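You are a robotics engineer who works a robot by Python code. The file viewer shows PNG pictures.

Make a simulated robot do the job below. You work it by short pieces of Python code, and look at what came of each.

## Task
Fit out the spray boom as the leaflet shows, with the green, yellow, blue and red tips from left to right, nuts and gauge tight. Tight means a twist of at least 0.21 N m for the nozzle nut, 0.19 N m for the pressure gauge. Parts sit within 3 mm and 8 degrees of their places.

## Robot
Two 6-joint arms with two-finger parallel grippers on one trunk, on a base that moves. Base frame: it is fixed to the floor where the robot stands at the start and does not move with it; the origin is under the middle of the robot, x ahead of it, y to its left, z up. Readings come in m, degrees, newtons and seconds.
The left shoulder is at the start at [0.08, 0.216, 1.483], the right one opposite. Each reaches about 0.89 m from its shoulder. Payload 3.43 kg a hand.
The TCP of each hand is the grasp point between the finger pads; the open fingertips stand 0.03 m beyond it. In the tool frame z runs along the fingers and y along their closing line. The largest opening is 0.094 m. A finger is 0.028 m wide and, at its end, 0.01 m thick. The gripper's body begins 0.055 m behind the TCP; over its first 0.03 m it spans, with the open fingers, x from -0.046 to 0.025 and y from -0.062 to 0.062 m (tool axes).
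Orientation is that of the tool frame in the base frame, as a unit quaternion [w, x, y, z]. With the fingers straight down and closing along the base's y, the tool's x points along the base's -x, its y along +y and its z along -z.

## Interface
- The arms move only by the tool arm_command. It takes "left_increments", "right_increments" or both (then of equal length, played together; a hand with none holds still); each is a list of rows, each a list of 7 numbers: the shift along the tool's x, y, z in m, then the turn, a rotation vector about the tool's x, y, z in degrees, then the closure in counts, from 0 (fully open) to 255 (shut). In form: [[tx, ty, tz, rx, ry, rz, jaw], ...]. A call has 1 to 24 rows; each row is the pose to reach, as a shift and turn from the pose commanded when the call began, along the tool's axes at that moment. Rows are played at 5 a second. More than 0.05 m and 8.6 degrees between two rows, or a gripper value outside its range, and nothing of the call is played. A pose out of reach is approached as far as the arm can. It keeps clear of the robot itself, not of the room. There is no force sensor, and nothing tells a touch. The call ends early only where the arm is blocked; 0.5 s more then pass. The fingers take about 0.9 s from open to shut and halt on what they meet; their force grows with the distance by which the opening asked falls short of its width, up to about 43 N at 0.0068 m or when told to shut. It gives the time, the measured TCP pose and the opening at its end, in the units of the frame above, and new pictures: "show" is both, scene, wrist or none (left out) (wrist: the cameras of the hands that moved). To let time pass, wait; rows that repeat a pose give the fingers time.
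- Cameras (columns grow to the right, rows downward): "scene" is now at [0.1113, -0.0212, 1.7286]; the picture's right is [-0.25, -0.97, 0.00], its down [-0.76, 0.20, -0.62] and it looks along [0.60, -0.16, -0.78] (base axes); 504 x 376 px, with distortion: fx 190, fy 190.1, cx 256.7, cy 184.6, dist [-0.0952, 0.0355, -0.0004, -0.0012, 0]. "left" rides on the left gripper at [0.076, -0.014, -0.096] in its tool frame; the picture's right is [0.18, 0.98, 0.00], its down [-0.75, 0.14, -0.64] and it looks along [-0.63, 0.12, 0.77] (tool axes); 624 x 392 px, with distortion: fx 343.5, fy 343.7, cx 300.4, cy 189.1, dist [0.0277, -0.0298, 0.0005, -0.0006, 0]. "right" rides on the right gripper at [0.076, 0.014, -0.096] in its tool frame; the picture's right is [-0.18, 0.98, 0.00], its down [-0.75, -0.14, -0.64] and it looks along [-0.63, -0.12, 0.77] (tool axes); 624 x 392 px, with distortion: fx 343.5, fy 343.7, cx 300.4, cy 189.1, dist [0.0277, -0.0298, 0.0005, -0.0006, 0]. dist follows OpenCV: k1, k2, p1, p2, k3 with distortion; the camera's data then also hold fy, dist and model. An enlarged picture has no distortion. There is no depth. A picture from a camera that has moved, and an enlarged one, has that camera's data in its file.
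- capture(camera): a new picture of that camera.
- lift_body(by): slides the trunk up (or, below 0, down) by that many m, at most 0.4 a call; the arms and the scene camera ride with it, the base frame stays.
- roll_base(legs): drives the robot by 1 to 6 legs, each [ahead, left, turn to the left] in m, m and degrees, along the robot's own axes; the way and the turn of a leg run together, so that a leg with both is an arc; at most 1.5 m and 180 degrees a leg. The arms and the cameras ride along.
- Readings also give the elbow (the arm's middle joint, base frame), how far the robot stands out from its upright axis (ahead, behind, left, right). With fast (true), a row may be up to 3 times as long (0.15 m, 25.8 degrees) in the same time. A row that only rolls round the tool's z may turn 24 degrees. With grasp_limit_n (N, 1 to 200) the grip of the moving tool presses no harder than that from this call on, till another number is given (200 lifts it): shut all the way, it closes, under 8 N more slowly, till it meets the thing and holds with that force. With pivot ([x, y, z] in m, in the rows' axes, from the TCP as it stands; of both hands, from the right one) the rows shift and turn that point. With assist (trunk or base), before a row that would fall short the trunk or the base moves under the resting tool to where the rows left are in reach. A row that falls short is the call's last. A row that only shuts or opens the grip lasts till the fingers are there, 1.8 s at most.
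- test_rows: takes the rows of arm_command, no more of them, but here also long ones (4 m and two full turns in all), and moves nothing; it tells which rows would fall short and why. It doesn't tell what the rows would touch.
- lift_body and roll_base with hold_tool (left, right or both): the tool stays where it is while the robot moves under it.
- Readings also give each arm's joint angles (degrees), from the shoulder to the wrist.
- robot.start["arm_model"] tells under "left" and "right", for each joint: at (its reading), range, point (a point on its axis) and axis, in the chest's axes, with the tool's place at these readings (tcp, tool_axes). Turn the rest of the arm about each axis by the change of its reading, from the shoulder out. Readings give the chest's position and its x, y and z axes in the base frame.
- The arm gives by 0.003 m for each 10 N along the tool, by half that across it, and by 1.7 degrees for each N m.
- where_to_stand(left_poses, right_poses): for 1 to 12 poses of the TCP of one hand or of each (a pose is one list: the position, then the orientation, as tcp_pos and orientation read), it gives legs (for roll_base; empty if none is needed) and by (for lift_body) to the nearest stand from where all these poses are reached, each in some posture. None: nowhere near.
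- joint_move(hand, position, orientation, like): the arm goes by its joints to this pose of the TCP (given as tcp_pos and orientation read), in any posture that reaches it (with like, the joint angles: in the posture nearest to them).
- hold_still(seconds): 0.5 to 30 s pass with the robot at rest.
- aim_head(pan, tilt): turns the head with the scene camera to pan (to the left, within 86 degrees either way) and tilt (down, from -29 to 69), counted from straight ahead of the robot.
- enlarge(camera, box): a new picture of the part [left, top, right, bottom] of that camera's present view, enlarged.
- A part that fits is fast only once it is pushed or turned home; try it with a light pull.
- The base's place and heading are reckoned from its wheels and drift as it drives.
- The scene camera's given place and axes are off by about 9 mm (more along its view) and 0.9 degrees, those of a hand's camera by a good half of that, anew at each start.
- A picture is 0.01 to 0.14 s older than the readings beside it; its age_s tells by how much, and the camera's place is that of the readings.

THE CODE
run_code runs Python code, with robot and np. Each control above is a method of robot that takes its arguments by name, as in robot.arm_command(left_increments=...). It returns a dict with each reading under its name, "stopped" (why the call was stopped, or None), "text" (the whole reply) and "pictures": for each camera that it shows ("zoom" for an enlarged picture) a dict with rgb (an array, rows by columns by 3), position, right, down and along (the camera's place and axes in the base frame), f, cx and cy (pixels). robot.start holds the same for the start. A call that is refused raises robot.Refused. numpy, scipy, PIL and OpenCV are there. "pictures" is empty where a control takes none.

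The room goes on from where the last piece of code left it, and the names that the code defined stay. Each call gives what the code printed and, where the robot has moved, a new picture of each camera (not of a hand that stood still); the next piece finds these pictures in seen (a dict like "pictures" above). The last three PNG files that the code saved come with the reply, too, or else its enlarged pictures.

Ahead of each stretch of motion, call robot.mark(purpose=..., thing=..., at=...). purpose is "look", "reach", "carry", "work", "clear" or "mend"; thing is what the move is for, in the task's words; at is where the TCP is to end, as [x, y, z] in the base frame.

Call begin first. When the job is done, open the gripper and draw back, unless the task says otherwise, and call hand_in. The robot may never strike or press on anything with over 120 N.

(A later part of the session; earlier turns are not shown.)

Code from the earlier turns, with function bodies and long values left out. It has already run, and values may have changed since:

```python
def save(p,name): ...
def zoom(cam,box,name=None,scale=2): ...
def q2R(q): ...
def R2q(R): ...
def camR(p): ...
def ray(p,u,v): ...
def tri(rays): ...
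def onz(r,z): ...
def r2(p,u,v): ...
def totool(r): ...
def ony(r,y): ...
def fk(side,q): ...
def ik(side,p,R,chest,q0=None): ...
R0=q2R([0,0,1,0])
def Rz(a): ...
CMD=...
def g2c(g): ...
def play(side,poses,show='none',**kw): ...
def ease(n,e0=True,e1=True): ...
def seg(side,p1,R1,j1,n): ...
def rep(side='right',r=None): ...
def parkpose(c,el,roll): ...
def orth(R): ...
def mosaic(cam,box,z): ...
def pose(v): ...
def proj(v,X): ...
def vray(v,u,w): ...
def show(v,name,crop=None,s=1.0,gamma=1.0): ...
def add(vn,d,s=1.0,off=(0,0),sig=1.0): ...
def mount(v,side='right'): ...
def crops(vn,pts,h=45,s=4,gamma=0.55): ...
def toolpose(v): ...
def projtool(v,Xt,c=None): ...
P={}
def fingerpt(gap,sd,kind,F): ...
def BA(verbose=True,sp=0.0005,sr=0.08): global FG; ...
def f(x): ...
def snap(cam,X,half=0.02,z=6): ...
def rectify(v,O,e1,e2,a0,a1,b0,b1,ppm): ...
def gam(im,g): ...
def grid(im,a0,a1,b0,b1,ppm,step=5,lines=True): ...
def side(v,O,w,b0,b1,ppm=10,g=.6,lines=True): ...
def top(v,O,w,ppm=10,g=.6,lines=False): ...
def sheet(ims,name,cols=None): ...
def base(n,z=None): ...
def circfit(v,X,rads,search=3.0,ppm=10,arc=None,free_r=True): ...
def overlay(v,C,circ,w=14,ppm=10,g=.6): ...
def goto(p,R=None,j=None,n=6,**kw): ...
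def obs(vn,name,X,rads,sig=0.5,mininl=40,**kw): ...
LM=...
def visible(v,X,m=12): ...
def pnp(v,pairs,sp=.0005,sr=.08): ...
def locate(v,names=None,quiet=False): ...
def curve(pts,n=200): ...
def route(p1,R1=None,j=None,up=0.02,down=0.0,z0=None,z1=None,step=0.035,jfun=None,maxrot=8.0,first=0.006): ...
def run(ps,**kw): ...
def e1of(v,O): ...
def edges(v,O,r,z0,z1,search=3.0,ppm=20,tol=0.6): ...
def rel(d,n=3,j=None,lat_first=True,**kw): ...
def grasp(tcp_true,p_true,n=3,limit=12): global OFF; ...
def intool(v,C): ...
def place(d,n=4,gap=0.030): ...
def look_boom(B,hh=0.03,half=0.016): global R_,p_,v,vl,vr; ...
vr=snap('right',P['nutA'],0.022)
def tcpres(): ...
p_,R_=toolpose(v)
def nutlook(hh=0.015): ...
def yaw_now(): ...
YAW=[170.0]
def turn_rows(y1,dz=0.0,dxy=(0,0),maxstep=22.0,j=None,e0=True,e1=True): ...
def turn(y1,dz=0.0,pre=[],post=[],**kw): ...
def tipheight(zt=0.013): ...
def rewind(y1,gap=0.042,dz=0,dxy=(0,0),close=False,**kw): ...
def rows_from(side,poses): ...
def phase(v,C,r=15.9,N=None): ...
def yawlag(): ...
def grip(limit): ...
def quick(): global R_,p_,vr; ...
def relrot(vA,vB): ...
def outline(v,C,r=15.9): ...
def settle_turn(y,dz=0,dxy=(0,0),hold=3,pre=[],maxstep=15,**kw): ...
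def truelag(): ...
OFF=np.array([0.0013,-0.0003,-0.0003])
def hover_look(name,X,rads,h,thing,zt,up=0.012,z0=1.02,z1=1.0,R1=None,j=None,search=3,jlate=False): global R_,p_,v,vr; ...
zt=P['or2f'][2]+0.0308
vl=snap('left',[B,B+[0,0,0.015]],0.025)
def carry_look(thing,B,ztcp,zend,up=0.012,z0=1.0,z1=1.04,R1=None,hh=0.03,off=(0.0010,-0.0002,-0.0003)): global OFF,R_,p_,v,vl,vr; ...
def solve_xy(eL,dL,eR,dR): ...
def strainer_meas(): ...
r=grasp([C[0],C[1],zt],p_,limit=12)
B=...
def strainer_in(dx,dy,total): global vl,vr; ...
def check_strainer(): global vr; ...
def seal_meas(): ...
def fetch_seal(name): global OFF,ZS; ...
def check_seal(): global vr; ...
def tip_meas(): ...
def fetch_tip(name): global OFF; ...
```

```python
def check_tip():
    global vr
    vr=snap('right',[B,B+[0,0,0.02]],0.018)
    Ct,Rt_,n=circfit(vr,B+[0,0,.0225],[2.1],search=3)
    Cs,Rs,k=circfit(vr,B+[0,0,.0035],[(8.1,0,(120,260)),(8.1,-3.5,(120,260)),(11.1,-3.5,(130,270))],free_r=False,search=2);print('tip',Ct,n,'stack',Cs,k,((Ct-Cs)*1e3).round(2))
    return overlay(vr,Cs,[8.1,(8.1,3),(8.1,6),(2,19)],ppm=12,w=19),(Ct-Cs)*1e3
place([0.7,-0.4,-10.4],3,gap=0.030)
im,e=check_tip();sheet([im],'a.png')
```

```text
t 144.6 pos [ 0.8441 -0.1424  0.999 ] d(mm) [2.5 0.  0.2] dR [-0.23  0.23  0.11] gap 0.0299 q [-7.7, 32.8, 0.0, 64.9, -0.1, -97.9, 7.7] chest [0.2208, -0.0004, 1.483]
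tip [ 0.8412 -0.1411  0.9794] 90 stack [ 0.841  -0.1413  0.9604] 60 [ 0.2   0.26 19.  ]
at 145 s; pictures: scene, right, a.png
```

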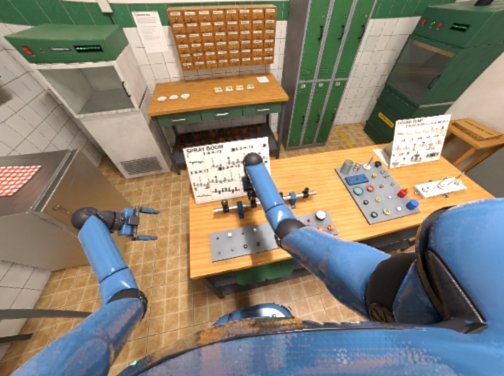

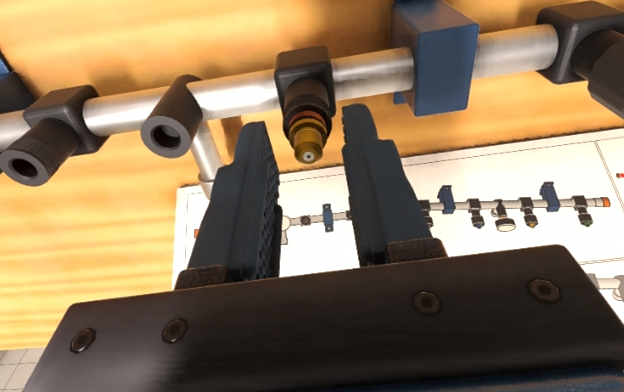

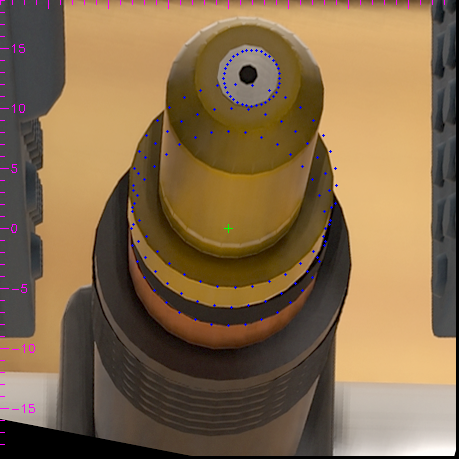

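```python
def nut_meas():
    Cn,Rn,n=circfit(vr,p_+R_@[0,0,0.013],[6.3,15.85]);print('nut',Cn,Rn,n,intool(vr,Cn))
    o,_=pose(vr);a=np.degrees(np.arctan2(o[1]-B[1],o[0]-B[0]))
    Cb,Rb,k=circfit(vr,B,[(11.1,0,(a-75,a+75)),(8.1,0,(a-45,a+45)),(8.1,3.5,(a-45,a+45))],free_r=False,search=2.5);print('nozzle',Cb,k)
    bot=Cn+R_[:,2]*0.022
    print('nut bottom minus nozzle',((bot-Cb)*1e3).round(2),' tool minus map',((p_-B)*1e3).round(2))
    print('L nozzle',edges(vl,B,11,-9,-1),'tip',edges(vl,B,5.5,13,20),'nut',edges(vl,B,15.8,30.5,31.5))
    sheet([overlay(vr,Cn,list(Rn),w=20),overlay(vr,Cb,[11.1,8.1,(8.1,3.5)],w=16,ppm=12),side(vl,B,22,-8,40,9)],'a.png')
def fetch_nut(name,ypick,ytop):
    global OFF
    OFF=np.array([0.0010,0.0,-0.0003])
    zt=P[name][2]+0.013
    C,R,n=hover_look(name,P[name],[6.3,15.85],0.030,'nozzle nut',zt,up=0.014,z0=1.04,z1=0.98,R1=Rz(ypick)@R0,j=g2c(0.046))
    assert n>70 and np.linalg.norm(C-P[name])<0.0025
    r=grasp([C[0],C[1],zt],p_,n=4,limit=20)
    assert 0.028<r['right_finger_gap']<0.034
    carry_look('nozzle nut',B,B[2]+0.0225+0.035+0.006,B[2]+0.029,up=0.026,z0=1.01,z1=1.06,R1=Rz(ytop)@R0,hh=0.05);YAW[0]=ytop
    nut_meas()
fetch_nut('nutB',87,174)
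```

```text
t 148.0 pos [ 0.6544 -0.2601  0.9371] d(mm) [3.5 0.3 0.5] dR [ 0.16 -0.17 -0.08] gap 0.0458 q [7.5, -0.5, 0.0, 101.1, 0.2, -100.5, -94.4] chest [0.2208, -0.0004, 1.483]
used ['blue', 'nutC'] res [ 0.1 -0.2  0.1  0.2] dev [-0.01  0.04 -0.01] [0.5 0.3 0.9]
tool [ 0.6517 -0.2605  0.9359] true-cmd [ 0.8 -0.1 -0.7] [ 0.1  -0.1  -0.02]
nutB [ 0.6517 -0.2603  0.8933] [ 6.3097 15.8248] 115 vs map [-0.2  0.1  0. ]
t 150.7 pos [ 0.6516 -0.2608  0.9068] d(mm) [ 0.7 -0.6 -0.2] dR [ 0.32 -0.01  0.  ] gap 0.0312 q [7.4, -0.4, 0.0, 95.8, 0.2, -95.4, -94.2] chest [0.2207, -0.0004, 1.483]
t 154.4 pos [ 0.8413 -0.1428  1.022 ] d(mm) [ 0.4 -0.7  1.3] dR [ 0.34 -0.13  0.16] gap 0.0312 q [-7.6, 32.5, 0.0, 69.4, 0.3, -101.8, -166.3] chest [0.2206, -0.0005, 1.483]
used ['blue', 'wh2f', 'nutC'] res [ 0.3 -0.5 -0.   0.2 -0.3  0.3] dev [-0.01 -0.05 -0.01] [-0.2  0.1  0.3]
tool [ 0.8417 -0.1425  1.0212] true-cmd [ 0.8 -0.4  0.4] [0.23 0.   0.04]
nut [ 0.8421 -0.1426  1.0082] [ 6.2967 15.707 ] 108 [ 0.45  0.08 13.  ]
nozzle [ 0.8421 -0.1428  0.9569] 46
nut bottom minus nozzle [ 0.05  0.23 29.25]  tool minus map [-0.21 -0.19 64.25]
L nozzle (np.float64(-1.33), np.float64(11.08)) tip (np.float64(-1.3), np.float64(5.4)) nut (np.float64(-0.6), np.float64(15.2))
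at 154 s; pictures: scene, right, a.png
```

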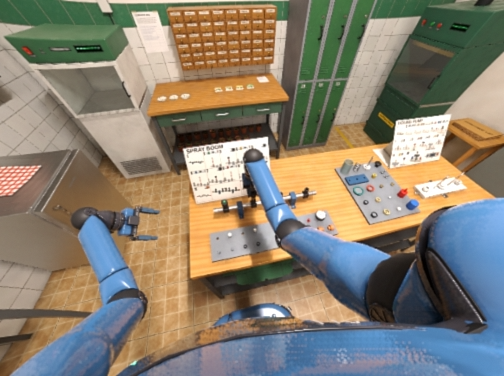

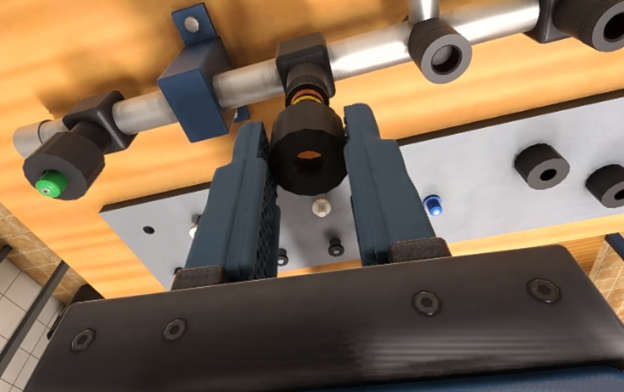

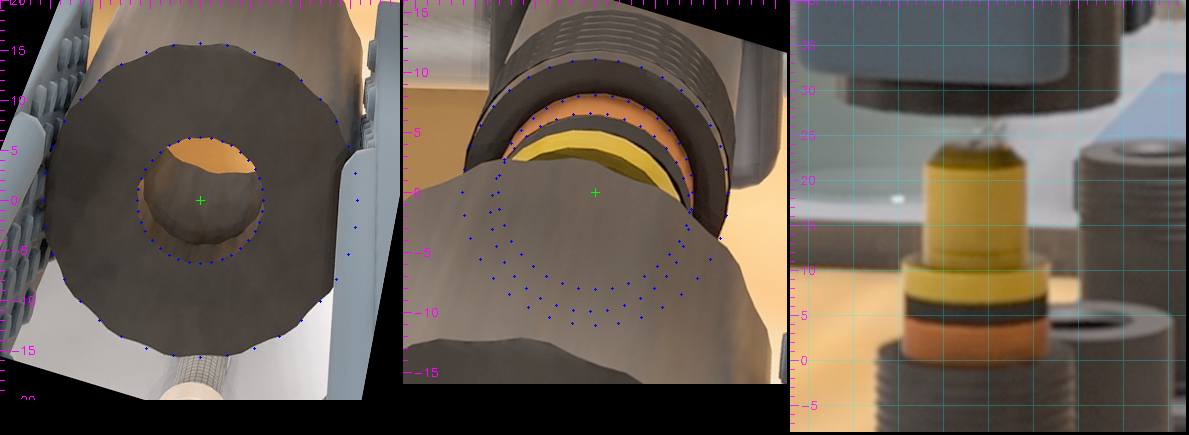

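```python
ps=rel([0.0,-0.2,-33.5],7);run(ps+[ps[-1]])
look_boom(B,0.015,0.024);Cn,Rn=tipheight(0.0138)
sheet([overlay(vr,Cn,list(Rn),w=20),side(vl,B,22,-18,26,9)],'a.png')
```

```text
t 156.7 pos [ 0.8415 -0.1425  0.9871] d(mm) [ 0.6 -0.2 -0.1] dR [ 0.23 -0.01  0.04] gap 0.0312 q [-7.6, 32.4, 0.0, 63.7, 0.2, -96.0, -166.3] chest [0.2208, -0.0005, 1.483]
used ['blue', 'nutC'] res [ 0.5 -0.5 -0.4  0.4] dev [ 0.02 -0.02  0.01] [ 0.1 -0.1  0.4]
tool [ 0.8417 -0.1425  0.988 ] true-cmd [ 0.8 -0.2  0.8] [ 0.14 -0.09  0.02]
nut [ 0.8419 -0.1425  0.9742] [ 6.25 15.75] 52 in tool [ 0.14  0.   13.8 ] | tip dot [ 0.8411 -0.1421  0.9797] 88 tip over nut top 6.62 sideways 0.14
at 157 s; pictures: scene, right, a.png
```

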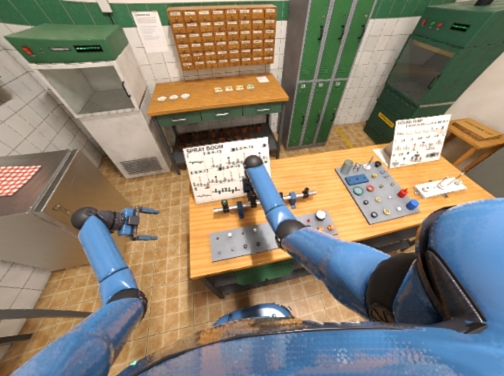

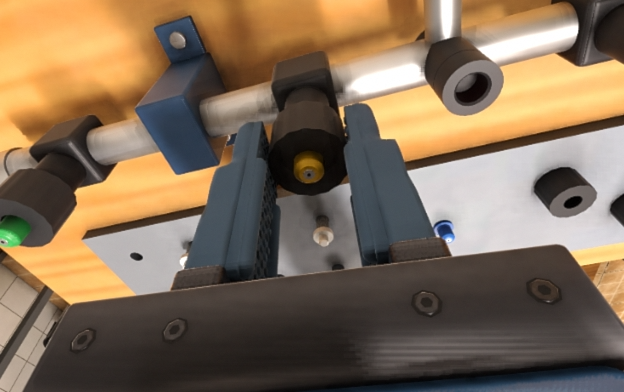

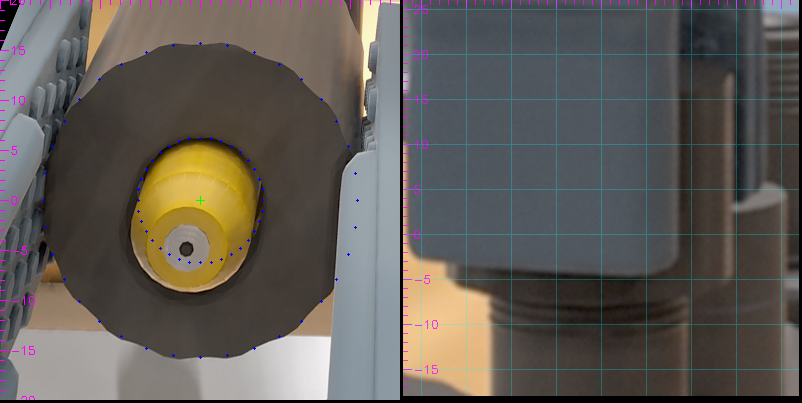

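```python
def stroke(y1,dz,limit=20):
    ps=turn_rows(y1,dz,maxstep=23.5,j=255);r=run(ps+[ps[-1]],grasp_limit_n=limit);YAW[0]=y1;return r
def status():
    global vr,p_,R_
    vr=snap('right',[B,B+[0,0,0.015]],0.024,z=4);p_,R_=toolpose(vr)
    Cn,Rn=tipheight(ZN);ph=phase(vr,Cn,N=[16])[16];print('   yaw',YAW[0],'phase',ph,'lag',yawlag());sheet([overlay(vr,Cn,[6.3,15.9],w=20,ppm=6)],'a.png');return ph[1]
robot.mark(purpose='work',thing='nozzle nut',at=[float(B[0]),float(B[1]),0.983])
ZN=0.0138
stroke(-160,-1.9);ph=status()
```

```text
t 160.7 pos [ 0.842  -0.1425  0.9866] d(mm) [ 1.1 -0.2  1.3] dR [0.09 0.13 0.15] gap 0.0312 q [-7.6, 32.5, 0.0, 63.1, 0.1, -95.7, 167.6] chest [0.2204, -0.0003, 1.483]
nut [ 0.8419 -0.1425  0.9732] [ 6.   15.78] 39 in tool [ 0.11 -0.01 13.8 ] | tip dot [ 0.8409 -0.1425  0.9797] 90 tip over nut top 7.82 sideways 0.14
   yaw -160 phase (0.157, 15.3) lag (np.float64(0.15), np.float64(0.04))
at 161 s; pictures: scene, right, a.png
```

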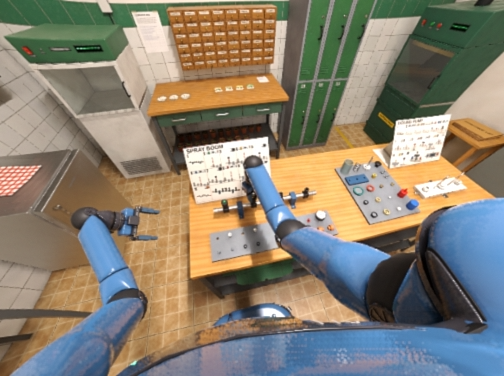

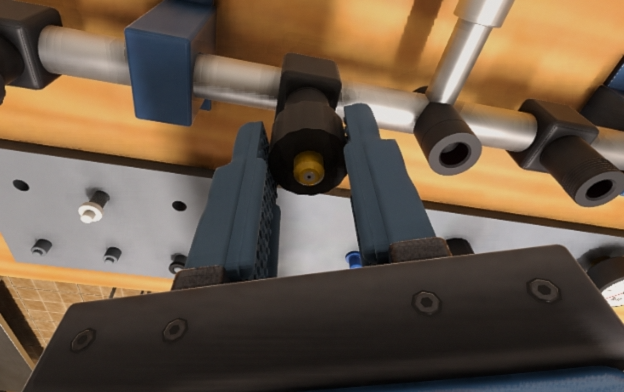

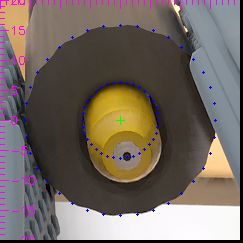

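```python
for k in range(2):
    rewind(174,close=True,dz=0.0,grasp_limit_n=20)
    stroke(-160,-1.4);ph=status()
```

```text
t 166.9 pos [ 0.8425 -0.1428  0.9856] d(mm) [ 1.6 -0.5  0.3] dR [0.   0.   0.16] gap 0.0313 q [-7.7, 32.5, 0.0, 63.0, 0.0, -95.5, -166.5] chest [0.221, -0.0005, 1.483]
t 170.5 pos [ 0.8432 -0.1429  0.9843] d(mm) [ 2.3 -0.6  0.4] dR [0.   0.   0.04] gap 0.0312 q [-7.7, 32.5, 0.0, 62.8, 0.0, -95.3, 167.8] chest [0.221, -0.0005, 1.483]
nut [ 0.8408 -0.1435  0.9701] [ 5.76 15.94] 78 in tool [-1.21 -0.18 13.8 ] | tip dot [ 0.8411 -0.1433  0.9797] 85 tip over nut top 9.21 sideways 0.10
   yaw -160 phase (0.168, 18.8) lag (np.float64(0.04), np.float64(-0.06))
t 175.9 pos [ 0.8413 -0.1431  0.9854] d(mm) [ 0.4 -0.8  1.5] dR [-0.35 -0.1   0.04] gap 0.0304 q [-7.8, 32.4, 0.0, 63.1, -0.3, -95.5, -166.1] chest [0.2207, -0.0004, 1.483]
t 180.2 pos [ 0.8419 -0.1436  0.9845] d(mm) [ 1.  -1.3  2. ] dR [ 0.11  0.02 -0.19] gap 0.0304 q [-7.6, 32.5, 0.0, 62.7, 0.1, -95.2, 167.9] chest [0.2214, -0.0003, 1.482]
nut [ 0.8423 -0.1417  0.9694] [ 6.07 15.72] 47 in tool [ 0.2  -0.06 13.8 ] | tip dot [ 0.8425 -0.1416  0.9797] 90 tip over nut top 10.09 sideways 0.05
   yaw -160 phase (0.161, 21.6) lag (np.float64(-0.19), np.float64(-0.17))
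at 180 s; pictures: scene, a.png
```

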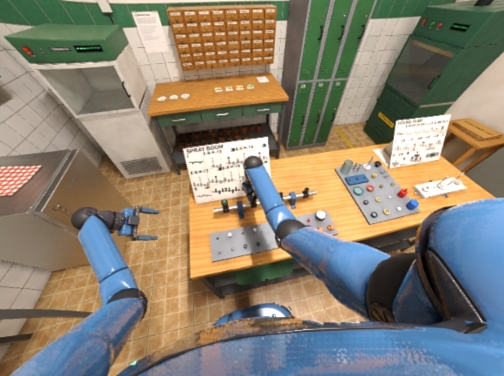

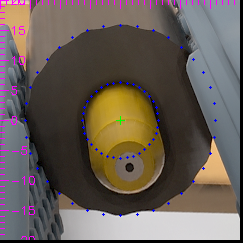

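```python
def slipof(ph0,ph1,d): return round((ph1-(ph0+d)+3)%22.5-3,1)
rewind(174,close=True,dz=0.3,grasp_limit_n=24)
ps=turn_rows(34,-0.5,maxstep=20,j=255);run(ps+[ps[-1]]);YAW[0]=34
ph2=status();print('slip',slipof(ph,ph2,-140));ph=ph2
TIPS={'tip2':[2.1]};P['tip2']=B+[0,0,.0218];truelag()
vl=snap('left',[B,B+[0,0,0.015]],0.025);sheet([side(vl,B,22,-22,26,9)],'b.png')
```

```text
t 186.2 pos [ 0.8429 -0.1428  0.9819] d(mm) [ 2.  -0.5 -0.9] dR [-0.1   0.35  0.16] gap 0.031 q [-7.7, 32.7, 0.0, 62.2, 0.0, -95.2, -166.3] chest [0.2214, -0.0009, 1.4812]
t 188.6 pos [ 0.8428 -0.1428  0.982 ] d(mm) [ 1.9 -0.5 -0.3] dR [ 0.03 -0.11  0.3 ] gap 0.03 q [-7.7, 32.4, 0.0, 62.9, 0.0, -95.1, -26.4] chest [0.2217, -0.001, 1.4812]
nut [ 0.8436 -0.1421  0.9695] [ 6.12 15.82] 54 in tool [-0.53 -0.01 13.8 ] | tip dot [ 0.8438 -0.1419  0.9797] 90 tip over nut top 10.55 sideways 0.12
   yaw 34 phase (0.136, 3.6) lag (np.float64(0.3), np.float64(0.16))
slip 9.5
 true [ 0.8416 -0.1427  0.9821] [-0.04  0.46  0.23] ['tip2'] 0.0
at 189 s; pictures: scene, right, a.png, b.png
```

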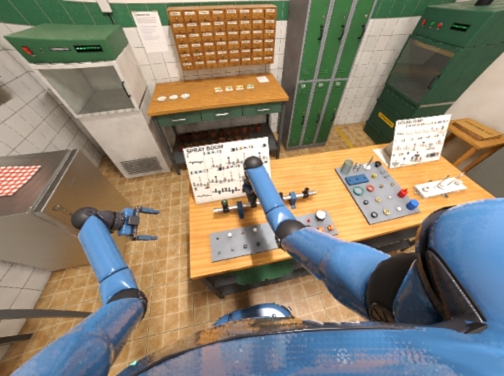

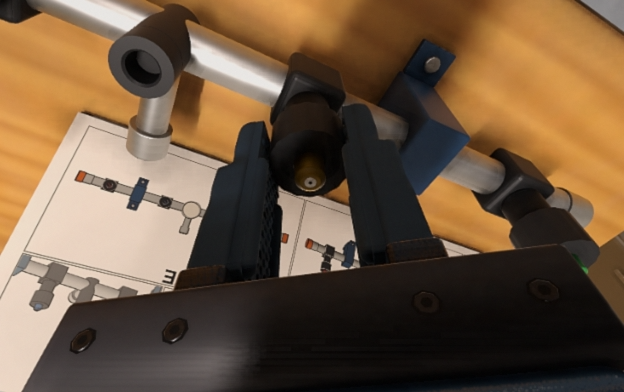

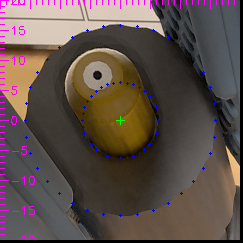

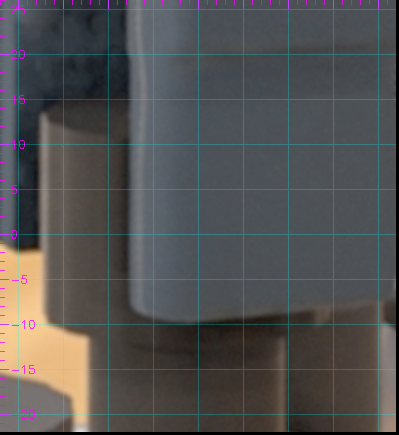

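```python
def snug(ph,nmax=7,step=16,limit=None):
    out=[]
    for k in range(nmax):
        y=YAW[0]-step;p0,R,_=CMD['right'];p1=p0-[0,0,0.00004]
        run([(p0,Rz(y+step/2)@R0,255),(p1,Rz(y)@R0,255),(p1,Rz(y)@R0,255)],**({'grasp_limit_n':limit} if limit else {}));YAW[0]=y
        ph2=status();mv=(ph2-ph+19)%22.5-19;ph=ph2;print('   nut moved',round(mv,1));out.append(mv)
        if mv>-step*0.55 or np.mean(yawlag())>0.7: break
    return ph,out
ph,out=snug(ph);print(out);truelag()
```

```text
t 189.4 pos [ 0.8426 -0.1428  0.982 ] d(mm) [ 1.7 -0.5 -0.3] dR [-0.08 -0.24  0.64] gap 0.03 q [-7.7, 32.2, 0.0, 63.0, -0.1, -95.0, -10.8] chest [0.2216, -0.0011, 1.4812]
nut [ 0.8412 -0.1417  0.9686] [ 6.09 15.87] 53 in tool [-0.63 -0.04 13.8 ] | tip dot [ 0.8407 -0.1417  0.9797] 90 tip over nut top 10.57 sideways 0.16
   yaw 18 phase (0.143, 11.4) lag (np.float64(0.64), np.float64(0.47))
   nut moved -14.7
t 190.3 pos [ 0.8426 -0.1428  0.9819] d(mm) [ 1.7 -0.5 -0.4] dR [-0.11 -0.23  0.64] gap 0.03 q [-7.7, 32.3, 0.0, 63.0, -0.1, -95.1, 5.2] chest [0.2218, -0.0011, 1.4812]
nut [ 0.8428 -0.1419  0.9686] [ 6.1  15.85] 54 in tool [-0.74 -0.07 13.8 ] | tip dot [ 0.8423 -0.1417  0.9797] 90 tip over nut top 10.47 sideways 0.20
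   yaw 2 phase (0.144, 18.7) lag (np.float64(0.64), np.float64(0.48))
   nut moved -15.2
t 191.9 pos [ 0.8411 -0.1414  0.9816] d(mm) [ 0.2  0.9 -0.6] dR [0.01 0.11 0.22] gap 0.0311 q [-7.7, 32.4, 0.0, 62.8, 0.0, -95.2, 21.6] chest [0.2209, -0.0008, 1.4812]
nut [ 0.8433 -0.143   0.9695] [ 6.14 15.83] 59 in tool [-1.77 -0.08 13.8 ] | tip dot [ 0.8435 -0.1429  0.9797] 90 tip over nut top 10.46 sideways 0.22
   yaw -14 phase (0.159, 15.0) lag (np.float64(0.22), np.float64(0.25))
   nut moved -3.7
[-14.7, -15.200000000000003, -3.6999999999999993]
 true [ 0.8403 -0.1421  0.9821] [0.11 0.57 0.24] ['tip2'] 0.0
at 192 s; pictures: scene, right, a.png
```

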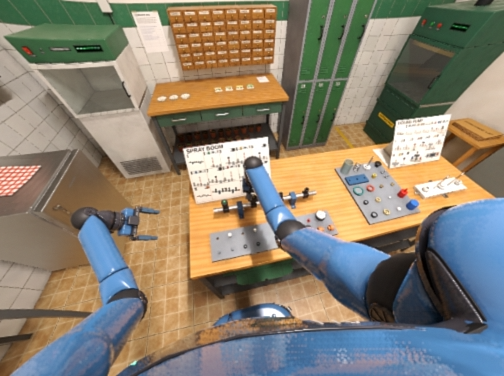

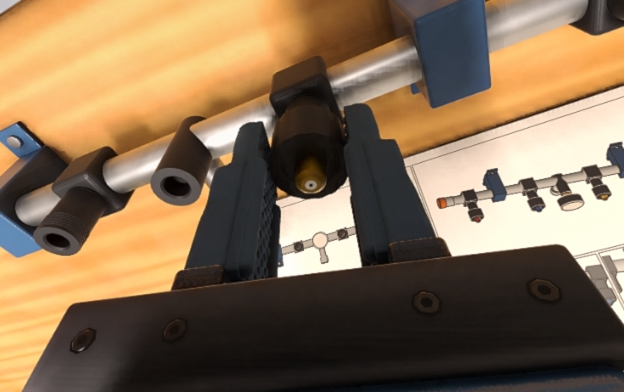

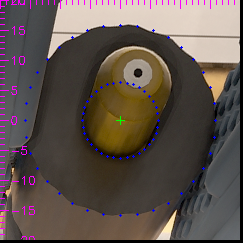

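```python
def let_go(thing='nozzle nut',gap=0.042):
    p0,R,_=CMD['right']
    robot.mark(purpose='clear',thing=thing,at=[float(p0[0]),float(p0[1]),float(p0[2]+0.035)])
    run([(p0,R,g2c(gap))])
def fetch_strainer(name,bname):
    global OFF,B
    OFF=np.array([0.0008,0.0,-0.0003])
    zt=P[name][2]+0.0308
    C,R,n=hover_look(name,P[name],[8.1],0.022,'white strainer',zt,up=0.032,z0=1.04,z1=1.0,R1=R0,j=g2c(0.03),jlate=True);YAW[0]=0
    assert n>50 and np.linalg.norm(C-P[name])<0.002
    r=grasp([C[0],C[1],zt],p_,limit=12)
    assert 0.005<r['right_finger_gap']<0.009
    B=P[bname];LM.pop(bname)
    carry_look('white strainer',B,B[2]+0.072,B[2]+0.034,up=0.022,z0=1.03,z1=1.06,hh=0.04)
    return strainer_meas()
let_go()
# the way to the third body passes the finished second nozzle: check the clearance under the strainer's nose
def clearance(p0,p1,up,z0,z1,hang,obst):
    C=curve([p0+[0,0,up],[p0[0],p0[1],z0],[p1[0],p1[1],z1],p1])
    for n_,(X,r) in obst.items():
        dd=np.linalg.norm(C[:,:2]-X[:2],axis=1);near=dd<r+0.025
        print(n_,'min dist',dd.min().round(3),'gap',None if not near.any() else (C[near,2].min()-hang-X[2]).round(3))
OB={'n1':(P['b1']+[0,0,.023],.016),'n2':(P['b2']+[0,0,.023],.016),'g':(P['g'],.012),'wh2':(P['wh2f']+[0,0,.007],.008)}
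clearance(P['wh1f']+[0,0,.031],P['b3']+[0,0,.072],.022,1.03,1.06,.062,OB)
d=fetch_strainer('wh1f','b3')
```

```text
t 193.5 pos [ 0.8418 -0.1437  0.9819] d(mm) [ 0.9 -1.4 -0.3] dR [-0.01 -0.11 -0.01] gap 0.0425 q [-7.6, 32.5, 0.0, 62.6, 0.0, -95.0, 21.7] chest [0.2212, -0.0008, 1.4812]
n1 min dist 0.118 gap None
n2 min dist 0.059 gap None
g min dist 0.03 gap 0.029
wh2 min dist 0.051 gap None
t 196.1 pos [0.7147 0.0001 0.9446] d(mm) [ 0.8 -0.8  0.7] dR [-0.11  0.    0.11] gap 0.03 q [-27.6, 17.9, 0.0, 78.8, -0.1, -96.8, 27.6] chest [0.2211, -0.0007, 1.4812]
used ['wh2f'] res [0.1 0.1] dev [-0.02  0.03 -0.01] [0.3 0.2 0.2]
tool [0.7143 0.0007 0.9441] true-cmd [ 0.4 -0.2  0.2] [-0.05  0.06  0.19]
wh1f [0.7128 0.0013 0.8908] [8.0005] 49 vs map [-1.9  0.4  0. ]
Traceback (most recent call last):
  File "code76", line 25, in <module>
    d=fetch_strainer('wh1f','b3')
  File "code76", line 10, in fetch_strainer
    assert n>50 and np.linalg.norm(C-P[name])<0.002
           ^^^^^^^^^^^^^^^^^^^^^^^^^^^^^^^^^^^^^^^^
AssertionError
at 196 s; pictures: scene, right, 930_zoom.png, 931_zoom.png, 933_zoom.png
```

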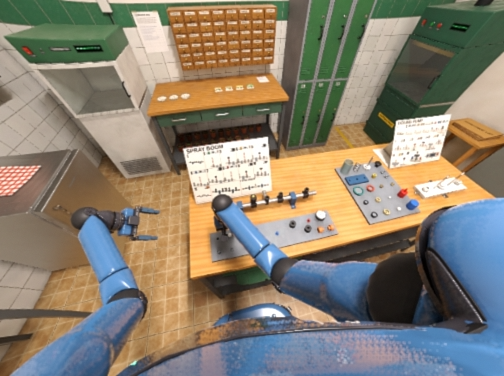

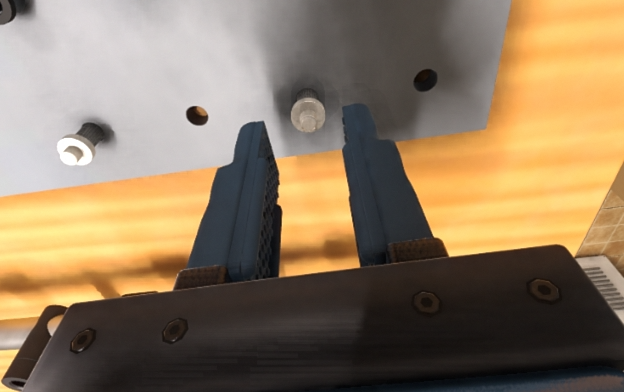

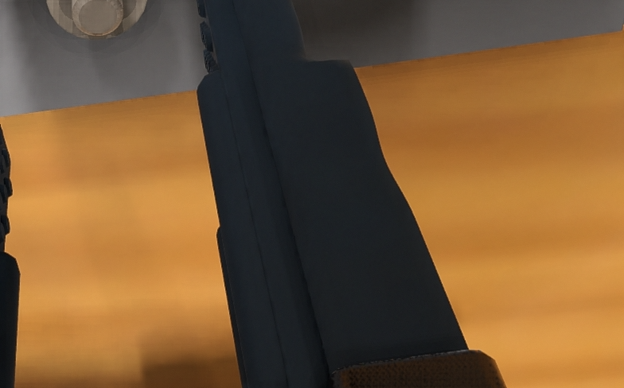

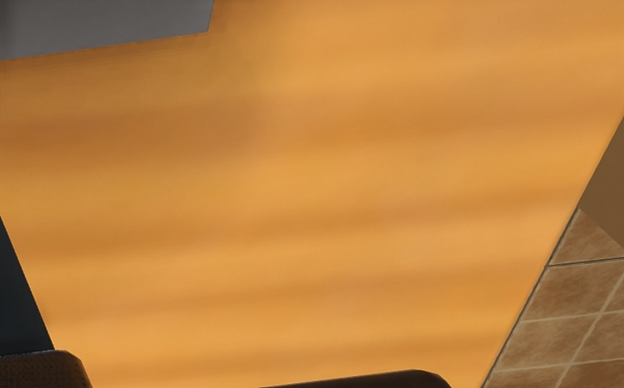

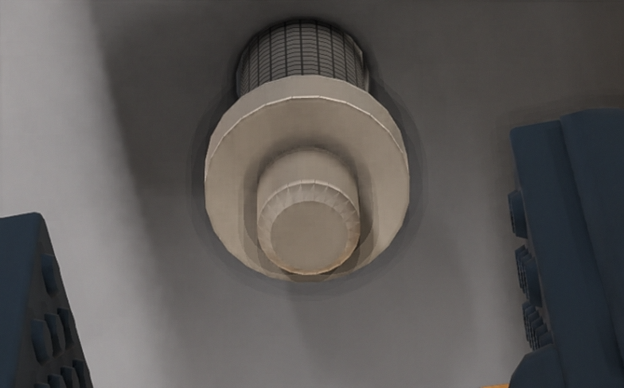

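```python
FL=[(8.1,0,(-100,100)),(8.1,-3.5,(110,270)),(8.1,0,(130,250))]
C,R,n=circfit(vr,P['wh1f'],FL,search=2,free_r=False);print(C,n,(C-P['wh1f'])*1e3)
im=overlay(vr,C,[8.1,(8.1,-3.5),4],ppm=12)
assert n>70 and np.linalg.norm(C-P['wh1f'])<0.001
zt=P['wh1f'][2]+0.0308
r=grasp([C[0],C[1],zt],p_,limit=12)
assert 0.005<r['right_finger_gap']<0.009
B=P['b3'];LM.pop('b3')
carry_look('white strainer',B,B[2]+0.072,B[2]+0.034,up=0.022,z0=1.03,z1=1.06,hh=0.04)
d=strainer_meas()
```

```text
[0.7145 0.0011 0.8908] 52 [-0.1815  0.1425  0.    ]
Traceback (most recent call last):
  File "code77", line 4, in <module>
    assert n>70 and np.linalg.norm(C-P['wh1f'])<0.001
           ^^^^^^^^^^^^^^^^^^^^^^^^^^^^^^^^^^^^^^^^^^
AssertionError
at 196 s; pictures: none, as the robot has not moved
```

```python
zt=P['wh1f'][2]+0.0308
r=grasp([C[0],C[1],zt],p_,limit=12)
assert 0.005<r['right_finger_gap']<0.009
B=P['b3'];LM.pop('b3')
carry_look('white strainer',B,B[2]+0.072,B[2]+0.034,up=0.022,z0=1.03,z1=1.06,hh=0.04)
d=strainer_meas()
```

```text
t 198.8 pos [ 0.7146 -0.0003  0.9219] d(mm) [ 0.4 -1.6  0.6] dR [-0.11  0.11  0.11] gap 0.0155 q [-27.7, 18.3, 0.0, 74.3, 0.0, -92.7, 27.7] chest [0.2212, -0.0007, 1.4812]
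Traceback (most recent call last):
  File "code78", line 3, in <module>
    assert 0.005<r['right_finger_gap']<0.009
           ^^^^^^^^^^^^^^^^^^^^^^^^^^^^^^^^^
AssertionError
at 199 s; pictures: scene, right
```

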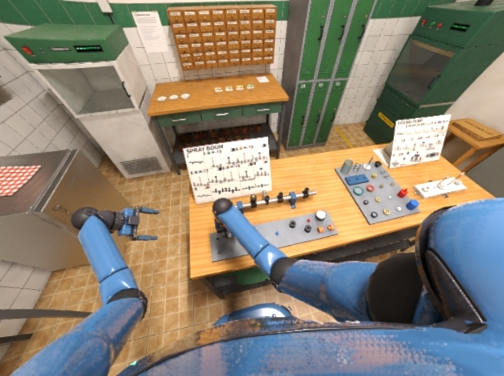

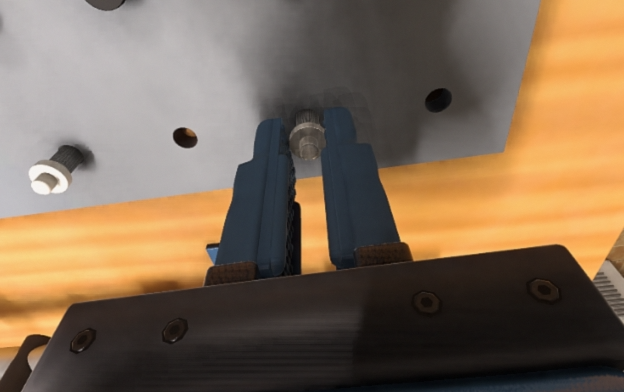

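```python
p0,R,_=CMD['right']
robot.mark(purpose='mend',thing='white strainer',at=[float(C[0]),float(C[1]),0.923])
p1=p0+[0,0.0003,0.0014]
r=run([(p0,R,g2c(0.022)),(p1,R,g2c(0.022)),(p1,R,g2c(0.022)),(p1,R,255)],grasp_limit_n=12)
vg=snap('right',C,0.012);show(vg,'b.png',gamma=.6)
assert 0.005<r['right_finger_gap']<0.009
B=P['b3'];LM.pop('b3')
carry_look('white strainer',B,B[2]+0.072,B[2]+0.034,up=0.022,z0=1.03,z1=1.06,hh=0.04)
d=strainer_meas()
```

```text
t 201.4 pos [0.7157 0.0016 0.9245] d(mm) [1.5 0.  1.8] dR [-0.23  0.11  0.11] gap 0.0071 q [-27.7, 18.4, 0.0, 74.5, -0.1, -93.1, 27.7] chest [0.2204, -0.0, 1.4815]
t 204.8 pos [ 0.8383 -0.2819  1.0305] d(mm) [ 0.8 -0.   1.3] dR [-0.11  0.23  0.  ] gap 0.0071 q [7.0, 32.1, 0.0, 71.8, -0.1, -104.0, -7.1] chest [0.2208, 0.0002, 1.4814]
used ['b4', 'sc2t'] res [ 0.1  0.3 -0.4 -0.1] dev [-0.02 -0.05 -0.19] [-1.  1. -0.]
tool [ 0.8379 -0.2813  1.0297] true-cmd [0.4 0.6 0.5] [-0.17  0.22  0.24]
L nozzle (np.float64(-1.85), np.float64(11.55)) strainer (np.float64(1.52), np.float64(4.88)) (np.float64(-1.48), np.float64(5.53)) | R nozzle [ 0.8382 -0.2821  0.9569] [11.1192  6.575 ] 73 strainer (np.float64(-0.35), np.float64(5.4))
strainer minus bore [-3.5179  1.0125]  tool minus bore [-0.35  0.83 72.77]
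at 205 s; pictures: scene, right, b.png, a.png
```

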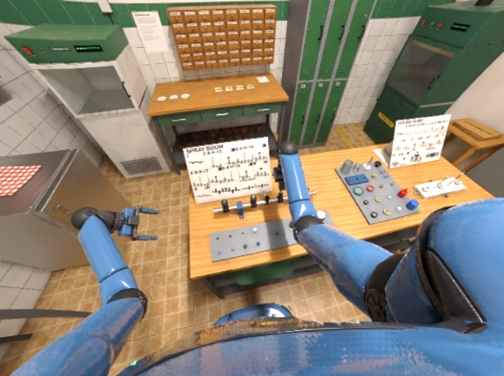

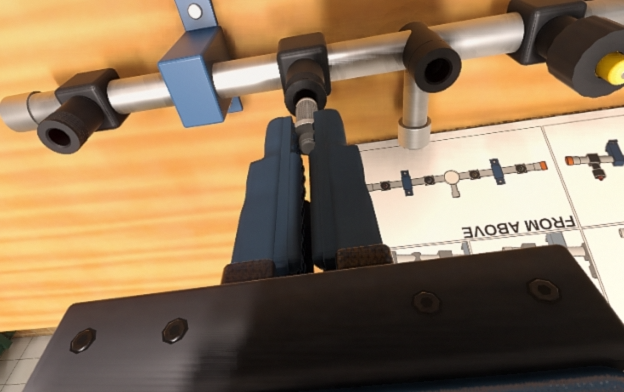

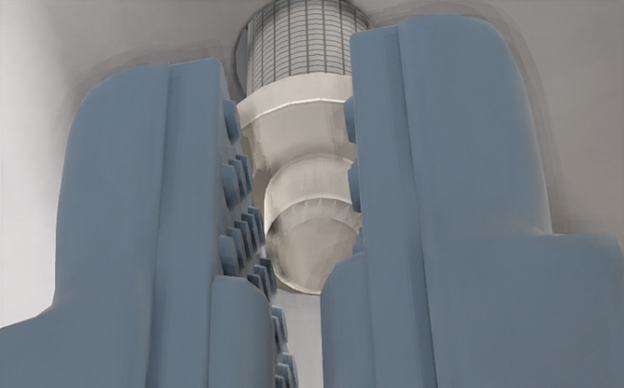

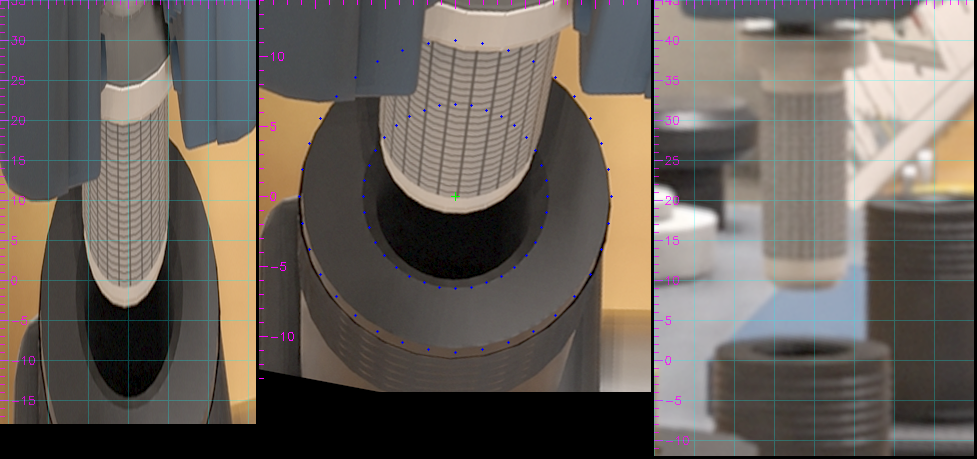

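```python
ps=rel([-0.5,-0.4,-16],4);run(ps+[ps[-1]])
vl=snap('left',[B,B+[0,0,0.02]],0.025);vr=snap('right',[B,B+[0,0,0.02]],0.016)
sheet([top(vr,B,14,14),side(vl,B,20,-12,30,9)],'a.png')
```

```text
t 206.2 pos [ 0.8376 -0.2825  1.0142] d(mm) [ 0.6 -0.2  1. ] dR [-0.11  0.23  0.  ] gap 0.0071 q [7.1, 31.7, 0.0, 69.4, -0.2, -101.3, -7.1] chest [0.2209, 0.0001, 1.4814]
at 206 s; pictures: scene, right, a.png
```

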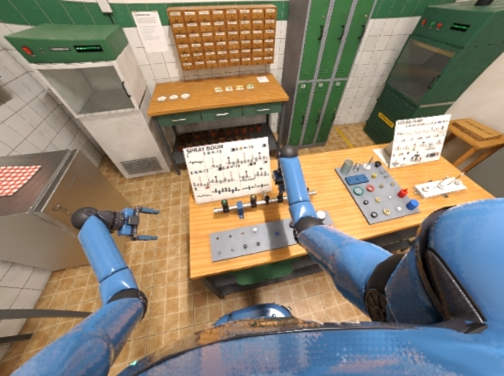

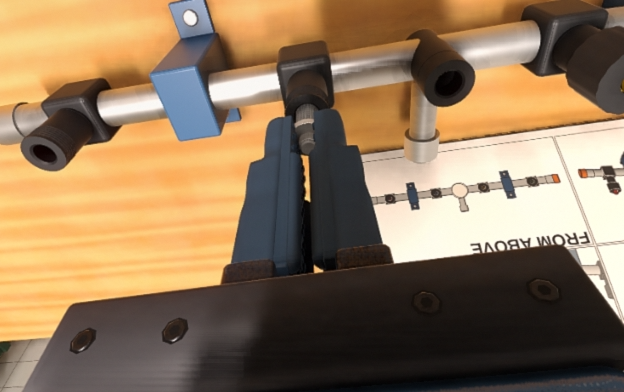

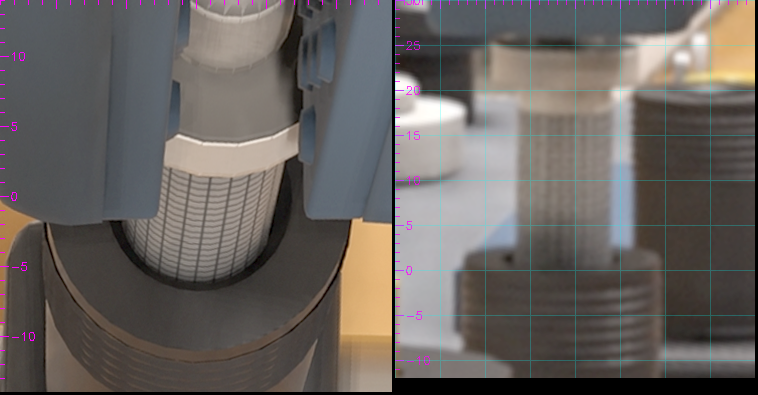

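```python
place([0.2,0,-20.9],4)
def check_strainer():
    global vr
    vr=snap('right',[B,B+[0,0,0.01]],0.018)
    C,R,n=circfit(vr,B+[0,0,.0035],FL,free_r=False,search=2.5)
    Cn,Rn,k=circfit(vr,B,[(11.1,0,(110,280))],free_r=False,search=2.5);e=(C-Cn)*1e3
    print('flange',C,n,'nozzle',Cn,k,'diff',e.round(2),'tool',toolpose(vr)[0])
    return overlay(vr,C,[8.1,(11.1,-3.5),(8.1,-3.5)],ppm=12),e
im,e=check_strainer();sheet([im],'b.png')
assert np.hypot(e[0],e[1])<1.2
d=fetch_seal('s3f')
```

```text
t 207.8 pos [ 0.8383 -0.2822  0.9923] d(mm) [ 1.1  0.1 -0. ] dR [-0.11  0.23  0.  ] gap 0.0302 q [7.0, 31.6, 0.0, 65.8, -0.2, -97.7, -7.1] chest [0.2214, -0.0012, 1.4828]
flange [ 0.8383 -0.2826  0.9604] 62 nozzle [ 0.8379 -0.2826  0.9569] 25 diff [0.49 0.04 3.5 ] tool [ 0.8379 -0.2823  0.9925]
t 210.9 pos [ 0.6457 -0.0578  0.93  ] d(mm) [ 1.1 -0.5  1.6] dR [-0.23  0.23  0.  ] gap 0.0302 q [-24.6, 3.6, 0.0, 95.0, -0.1, -98.9, 24.6] chest [0.2209, -0.0011, 1.4828]
used ['blue', 's4f'] res [ 0.   0.1  0.1 -0.2] dev [ 0.01  0.03 -0.01] [ 0.5 -0.3  0. ]
tool [ 0.6448 -0.0579  0.9291] true-cmd [ 0.2 -0.6  0.7] [-0.07  0.29  0.12]
s3f [ 0.6455 -0.0573  0.8839] [8.1553 4.5426] 146 vs map [0.2 0.  0. ]
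t 213.4 pos [ 0.6466 -0.0565  0.9091] d(mm) [ 1.3  0.1 -0.3] dR [-0.23  0.23  0.  ] gap 0.0158 q [-24.8, 4.0, 0.0, 91.1, -0.1, -95.4, 24.8] chest [0.2209, -0.001, 1.4828]
t 216.5 pos [ 0.8391 -0.2815  1.0047] d(mm) [1.4 0.6 0.5] dR [-0.    0.23  0.  ] gap 0.0158 q [7.1, 31.8, 0.0, 67.7, 0.0, -99.7, -7.1] chest [0.2211, -0.0011, 1.4828]
used ['b4', 'sc2t'] res [ 0.3  0.1 -0.3  0. ] dev [-0.03  0.04 -0.07] [0.2 1.2 1.3]
tool [ 0.8383 -0.2821  1.0037] true-cmd [ 0.6 -0.  -0.6] [-0.05  0.28  0.24]
seal [ 0.8362 -0.2819  0.9775] [8.0672 4.4163] 78 [ 1.91  0.2  26.21]
flange [ 0.8363 -0.2816  0.9604] 42
seal minus knob [-0.1  -0.32 17.01]  tool minus map [-0.23 -0.04 46.71]
at 217 s; pictures: scene, right, b.png, a.png
```

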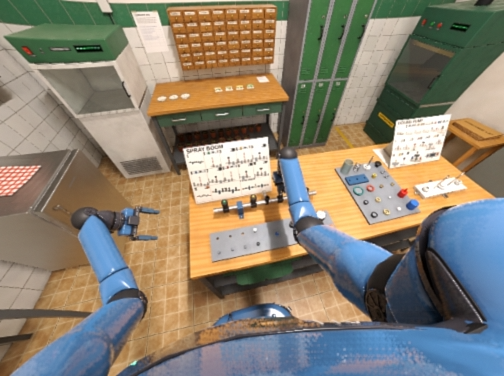

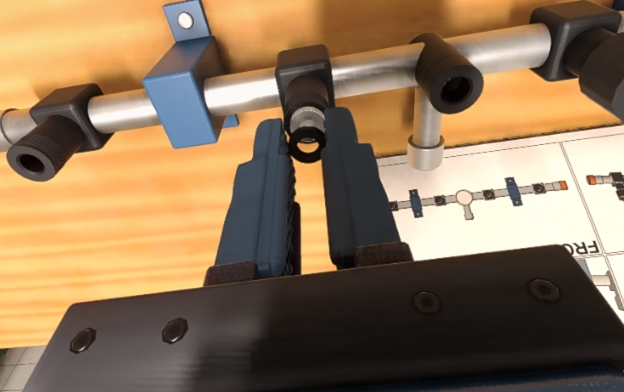

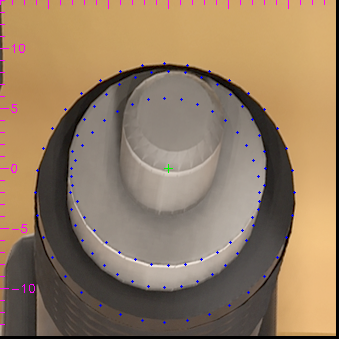

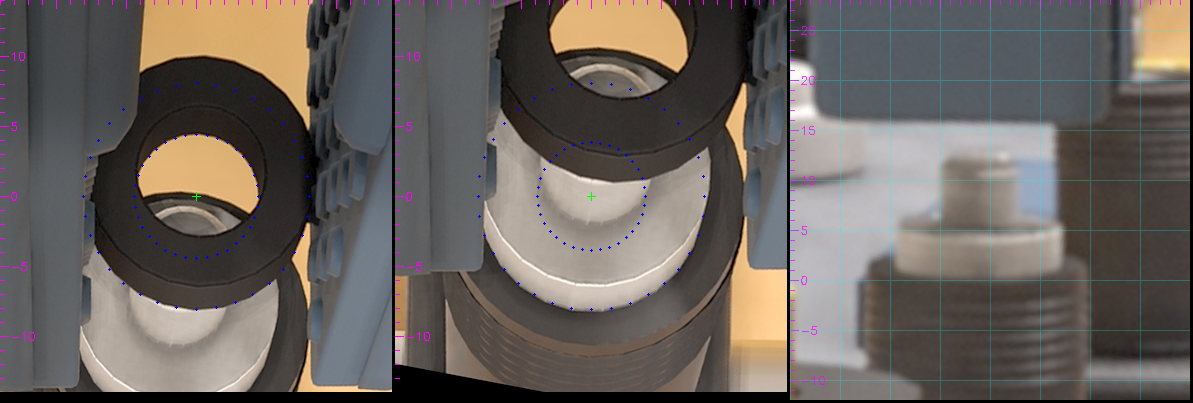

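```python
SE=[(8.15,0,(-70,20)),(8.15,0,(130,240)),(8.15,-3,(130,240)),(4.5,0,(90,270)),(4.5,-3,(-60,60))]
def seal_meas():
    Cs,Rs,n=circfit(vr,p_+R_@[0,0,ZS],SE,free_r=False,search=2.5);print('seal',Cs,n,intool(vr,Cs))
    Cf,Rf,k=circfit(vr,B+[0,0,.0035],[(8.1,0,(120,280)),(8.1,-3.5,(130,260)),(11.1,-3.5,(130,270))],free_r=False,search=2);print('flange',Cf,k)
    print('seal minus knob',((Cs-Cf)*1e3).round(2),' tool minus map',((p_-B)*1e3).round(2))
    sheet([overlay(vr,Cs,[8.15,4.5],ppm=14),overlay(vr,Cf,[8.1,3.85],ppm=14),side(vl,B,20,-12,28,10)],'a.png')
    return (Cs-Cf)*1e3
d=seal_meas()
```

```text
seal [ 0.8379 -0.2823  0.9775] 110 [ 0.18 -0.18 26.2 ]
flange [ 0.838  -0.282   0.9604] 48
seal minus knob [-0.03 -0.3  17.01]  tool minus map [-0.23 -0.04 46.71]
at 217 s; pictures: a.png
```

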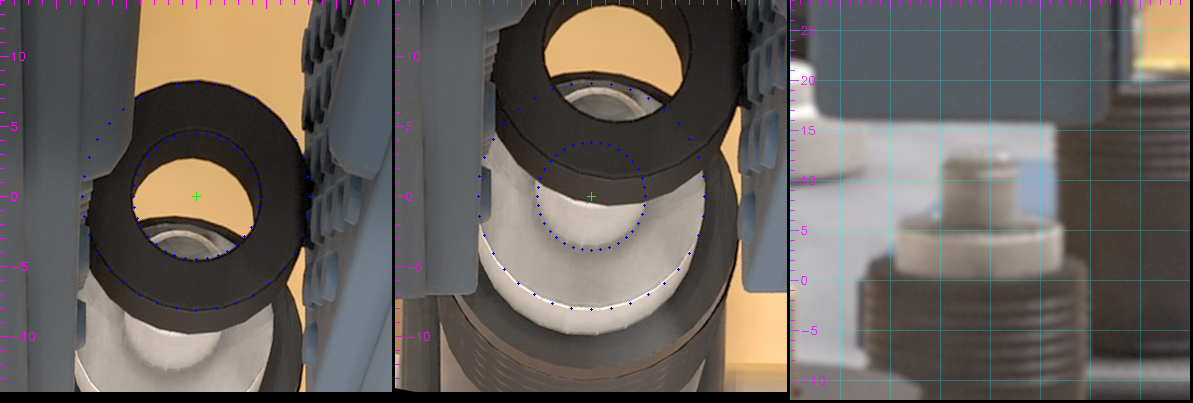

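```python
place([-0.2,0.3,-13.0],3)
def check_seal():
    global vr
    vr=snap('right',[B,B+[0,0,0.01]],0.018)
    Cs,Rs,n=circfit(vr,B+[0,0,.0065],[(8.15,0,(-100,100)),(8.15,-3,(120,260))],free_r=False,search=2.5)
    Cf,Rf,k=circfit(vr,B+[0,0,.0035],[(8.1,-3.5,(130,260)),(11.1,-3.5,(130,270))],free_r=False,search=1.8);e=(Cs-Cf)*1e3;print('seal',Cs,n,'base',Cf,k,e.round(2))
    return overlay(vr,Cs,[8.1,(8.1,-3),(8.1,-6.5)],ppm=12,w=16,g=.45),e
im,e=check_seal();sheet([im],'b.png')
assert np.hypot(e[0],e[1])<1.0
fetch_tip('blue')
```

```text
t 218.2 pos [ 0.8372 -0.2822  0.9909] d(mm) [-0.3 -0.4 -0.3] dR [-0.11  0.11  0.  ] gap 0.0295 q [7.0, 31.5, 0.0, 65.9, -0.1, -97.4, -7.0] chest [0.2213, -0.0013, 1.4828]
seal [ 0.8393 -0.2817  0.9634] 60 base [ 0.8383 -0.2817  0.9604] 33 [ 0.92 -0.02  3.  ]
t 220.7 pos [ 0.6748 -0.2173  0.9328] d(mm) [2.3 0.6 0.9] dR [0.11 0.11 0.  ] gap 0.0276 q [0.5, 2.6, 0.0, 96.9, 0.2, -99.6, -0.4] chest [0.2209, -0.001, 1.4828]
used ['red', 'wh2f', 'nutC'] res [-0.5  0.1 -0.2 -0.2  1.   0.2] dev [-0.03 -0.07 -0.14] [0.2 0.2 0.1]
tool [ 0.6732 -0.2182  0.9329] true-cmd [ 0.6 -0.2  1.1] [-0.05  0.13  0.07]
blue [ 0.6738 -0.2178  0.887 ] [2.1668] 90 vs map [ 0.1 -0.1  0. ]
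t 223.1 pos [ 0.6747 -0.2179  0.9065] d(mm) [ 1.5 -0.4  2. ] dR [0.23 0.23 0.  ] gap 0.0107 q [0.5, 2.6, 0.0, 91.9, 0.2, -94.7, -0.4] chest [0.2213, 0.0001, 1.4818]
t 225.6 pos [ 0.8374 -0.282   1.0094] d(mm) [-0.1 -0.2  0.2] dR [0.23 0.11 0.  ] gap 0.0107 q [7.2, 31.5, 0.0, 69.0, 0.2, -100.6, -7.0] chest [0.2215, 0.0001, 1.4818]
used ['b4', 'sc2t'] res [ 0.5  0.2 -1.  -0.4] dev [ 0.24 -0.03 -0.25] [-0.5 -0.4  0.1]
tool [ 0.8366 -0.2813  1.0085] true-cmd [-0.8  0.5 -0.7] [0.15 0.23 0.19]
top [ 0.8378 -0.2813  0.9899] [2.1743] 75 [-1.19 -0.07 18.59]
stack [ 0.8378 -0.2817  0.9604] 37
tip minus stack [-0.06  0.45 29.5 ]  tool minus map [-1.84  0.77 51.6 ]
L nozzle (np.float64(-1.8), np.float64(11.55)) flange (np.float64(-1.33), np.float64(8.38)) knob (np.float64(2.65), np.float64(3.9)) tip (np.float64(-3.0), np.float64(8.25))
at 226 s; pictures: scene, right, b.png, a.png
```

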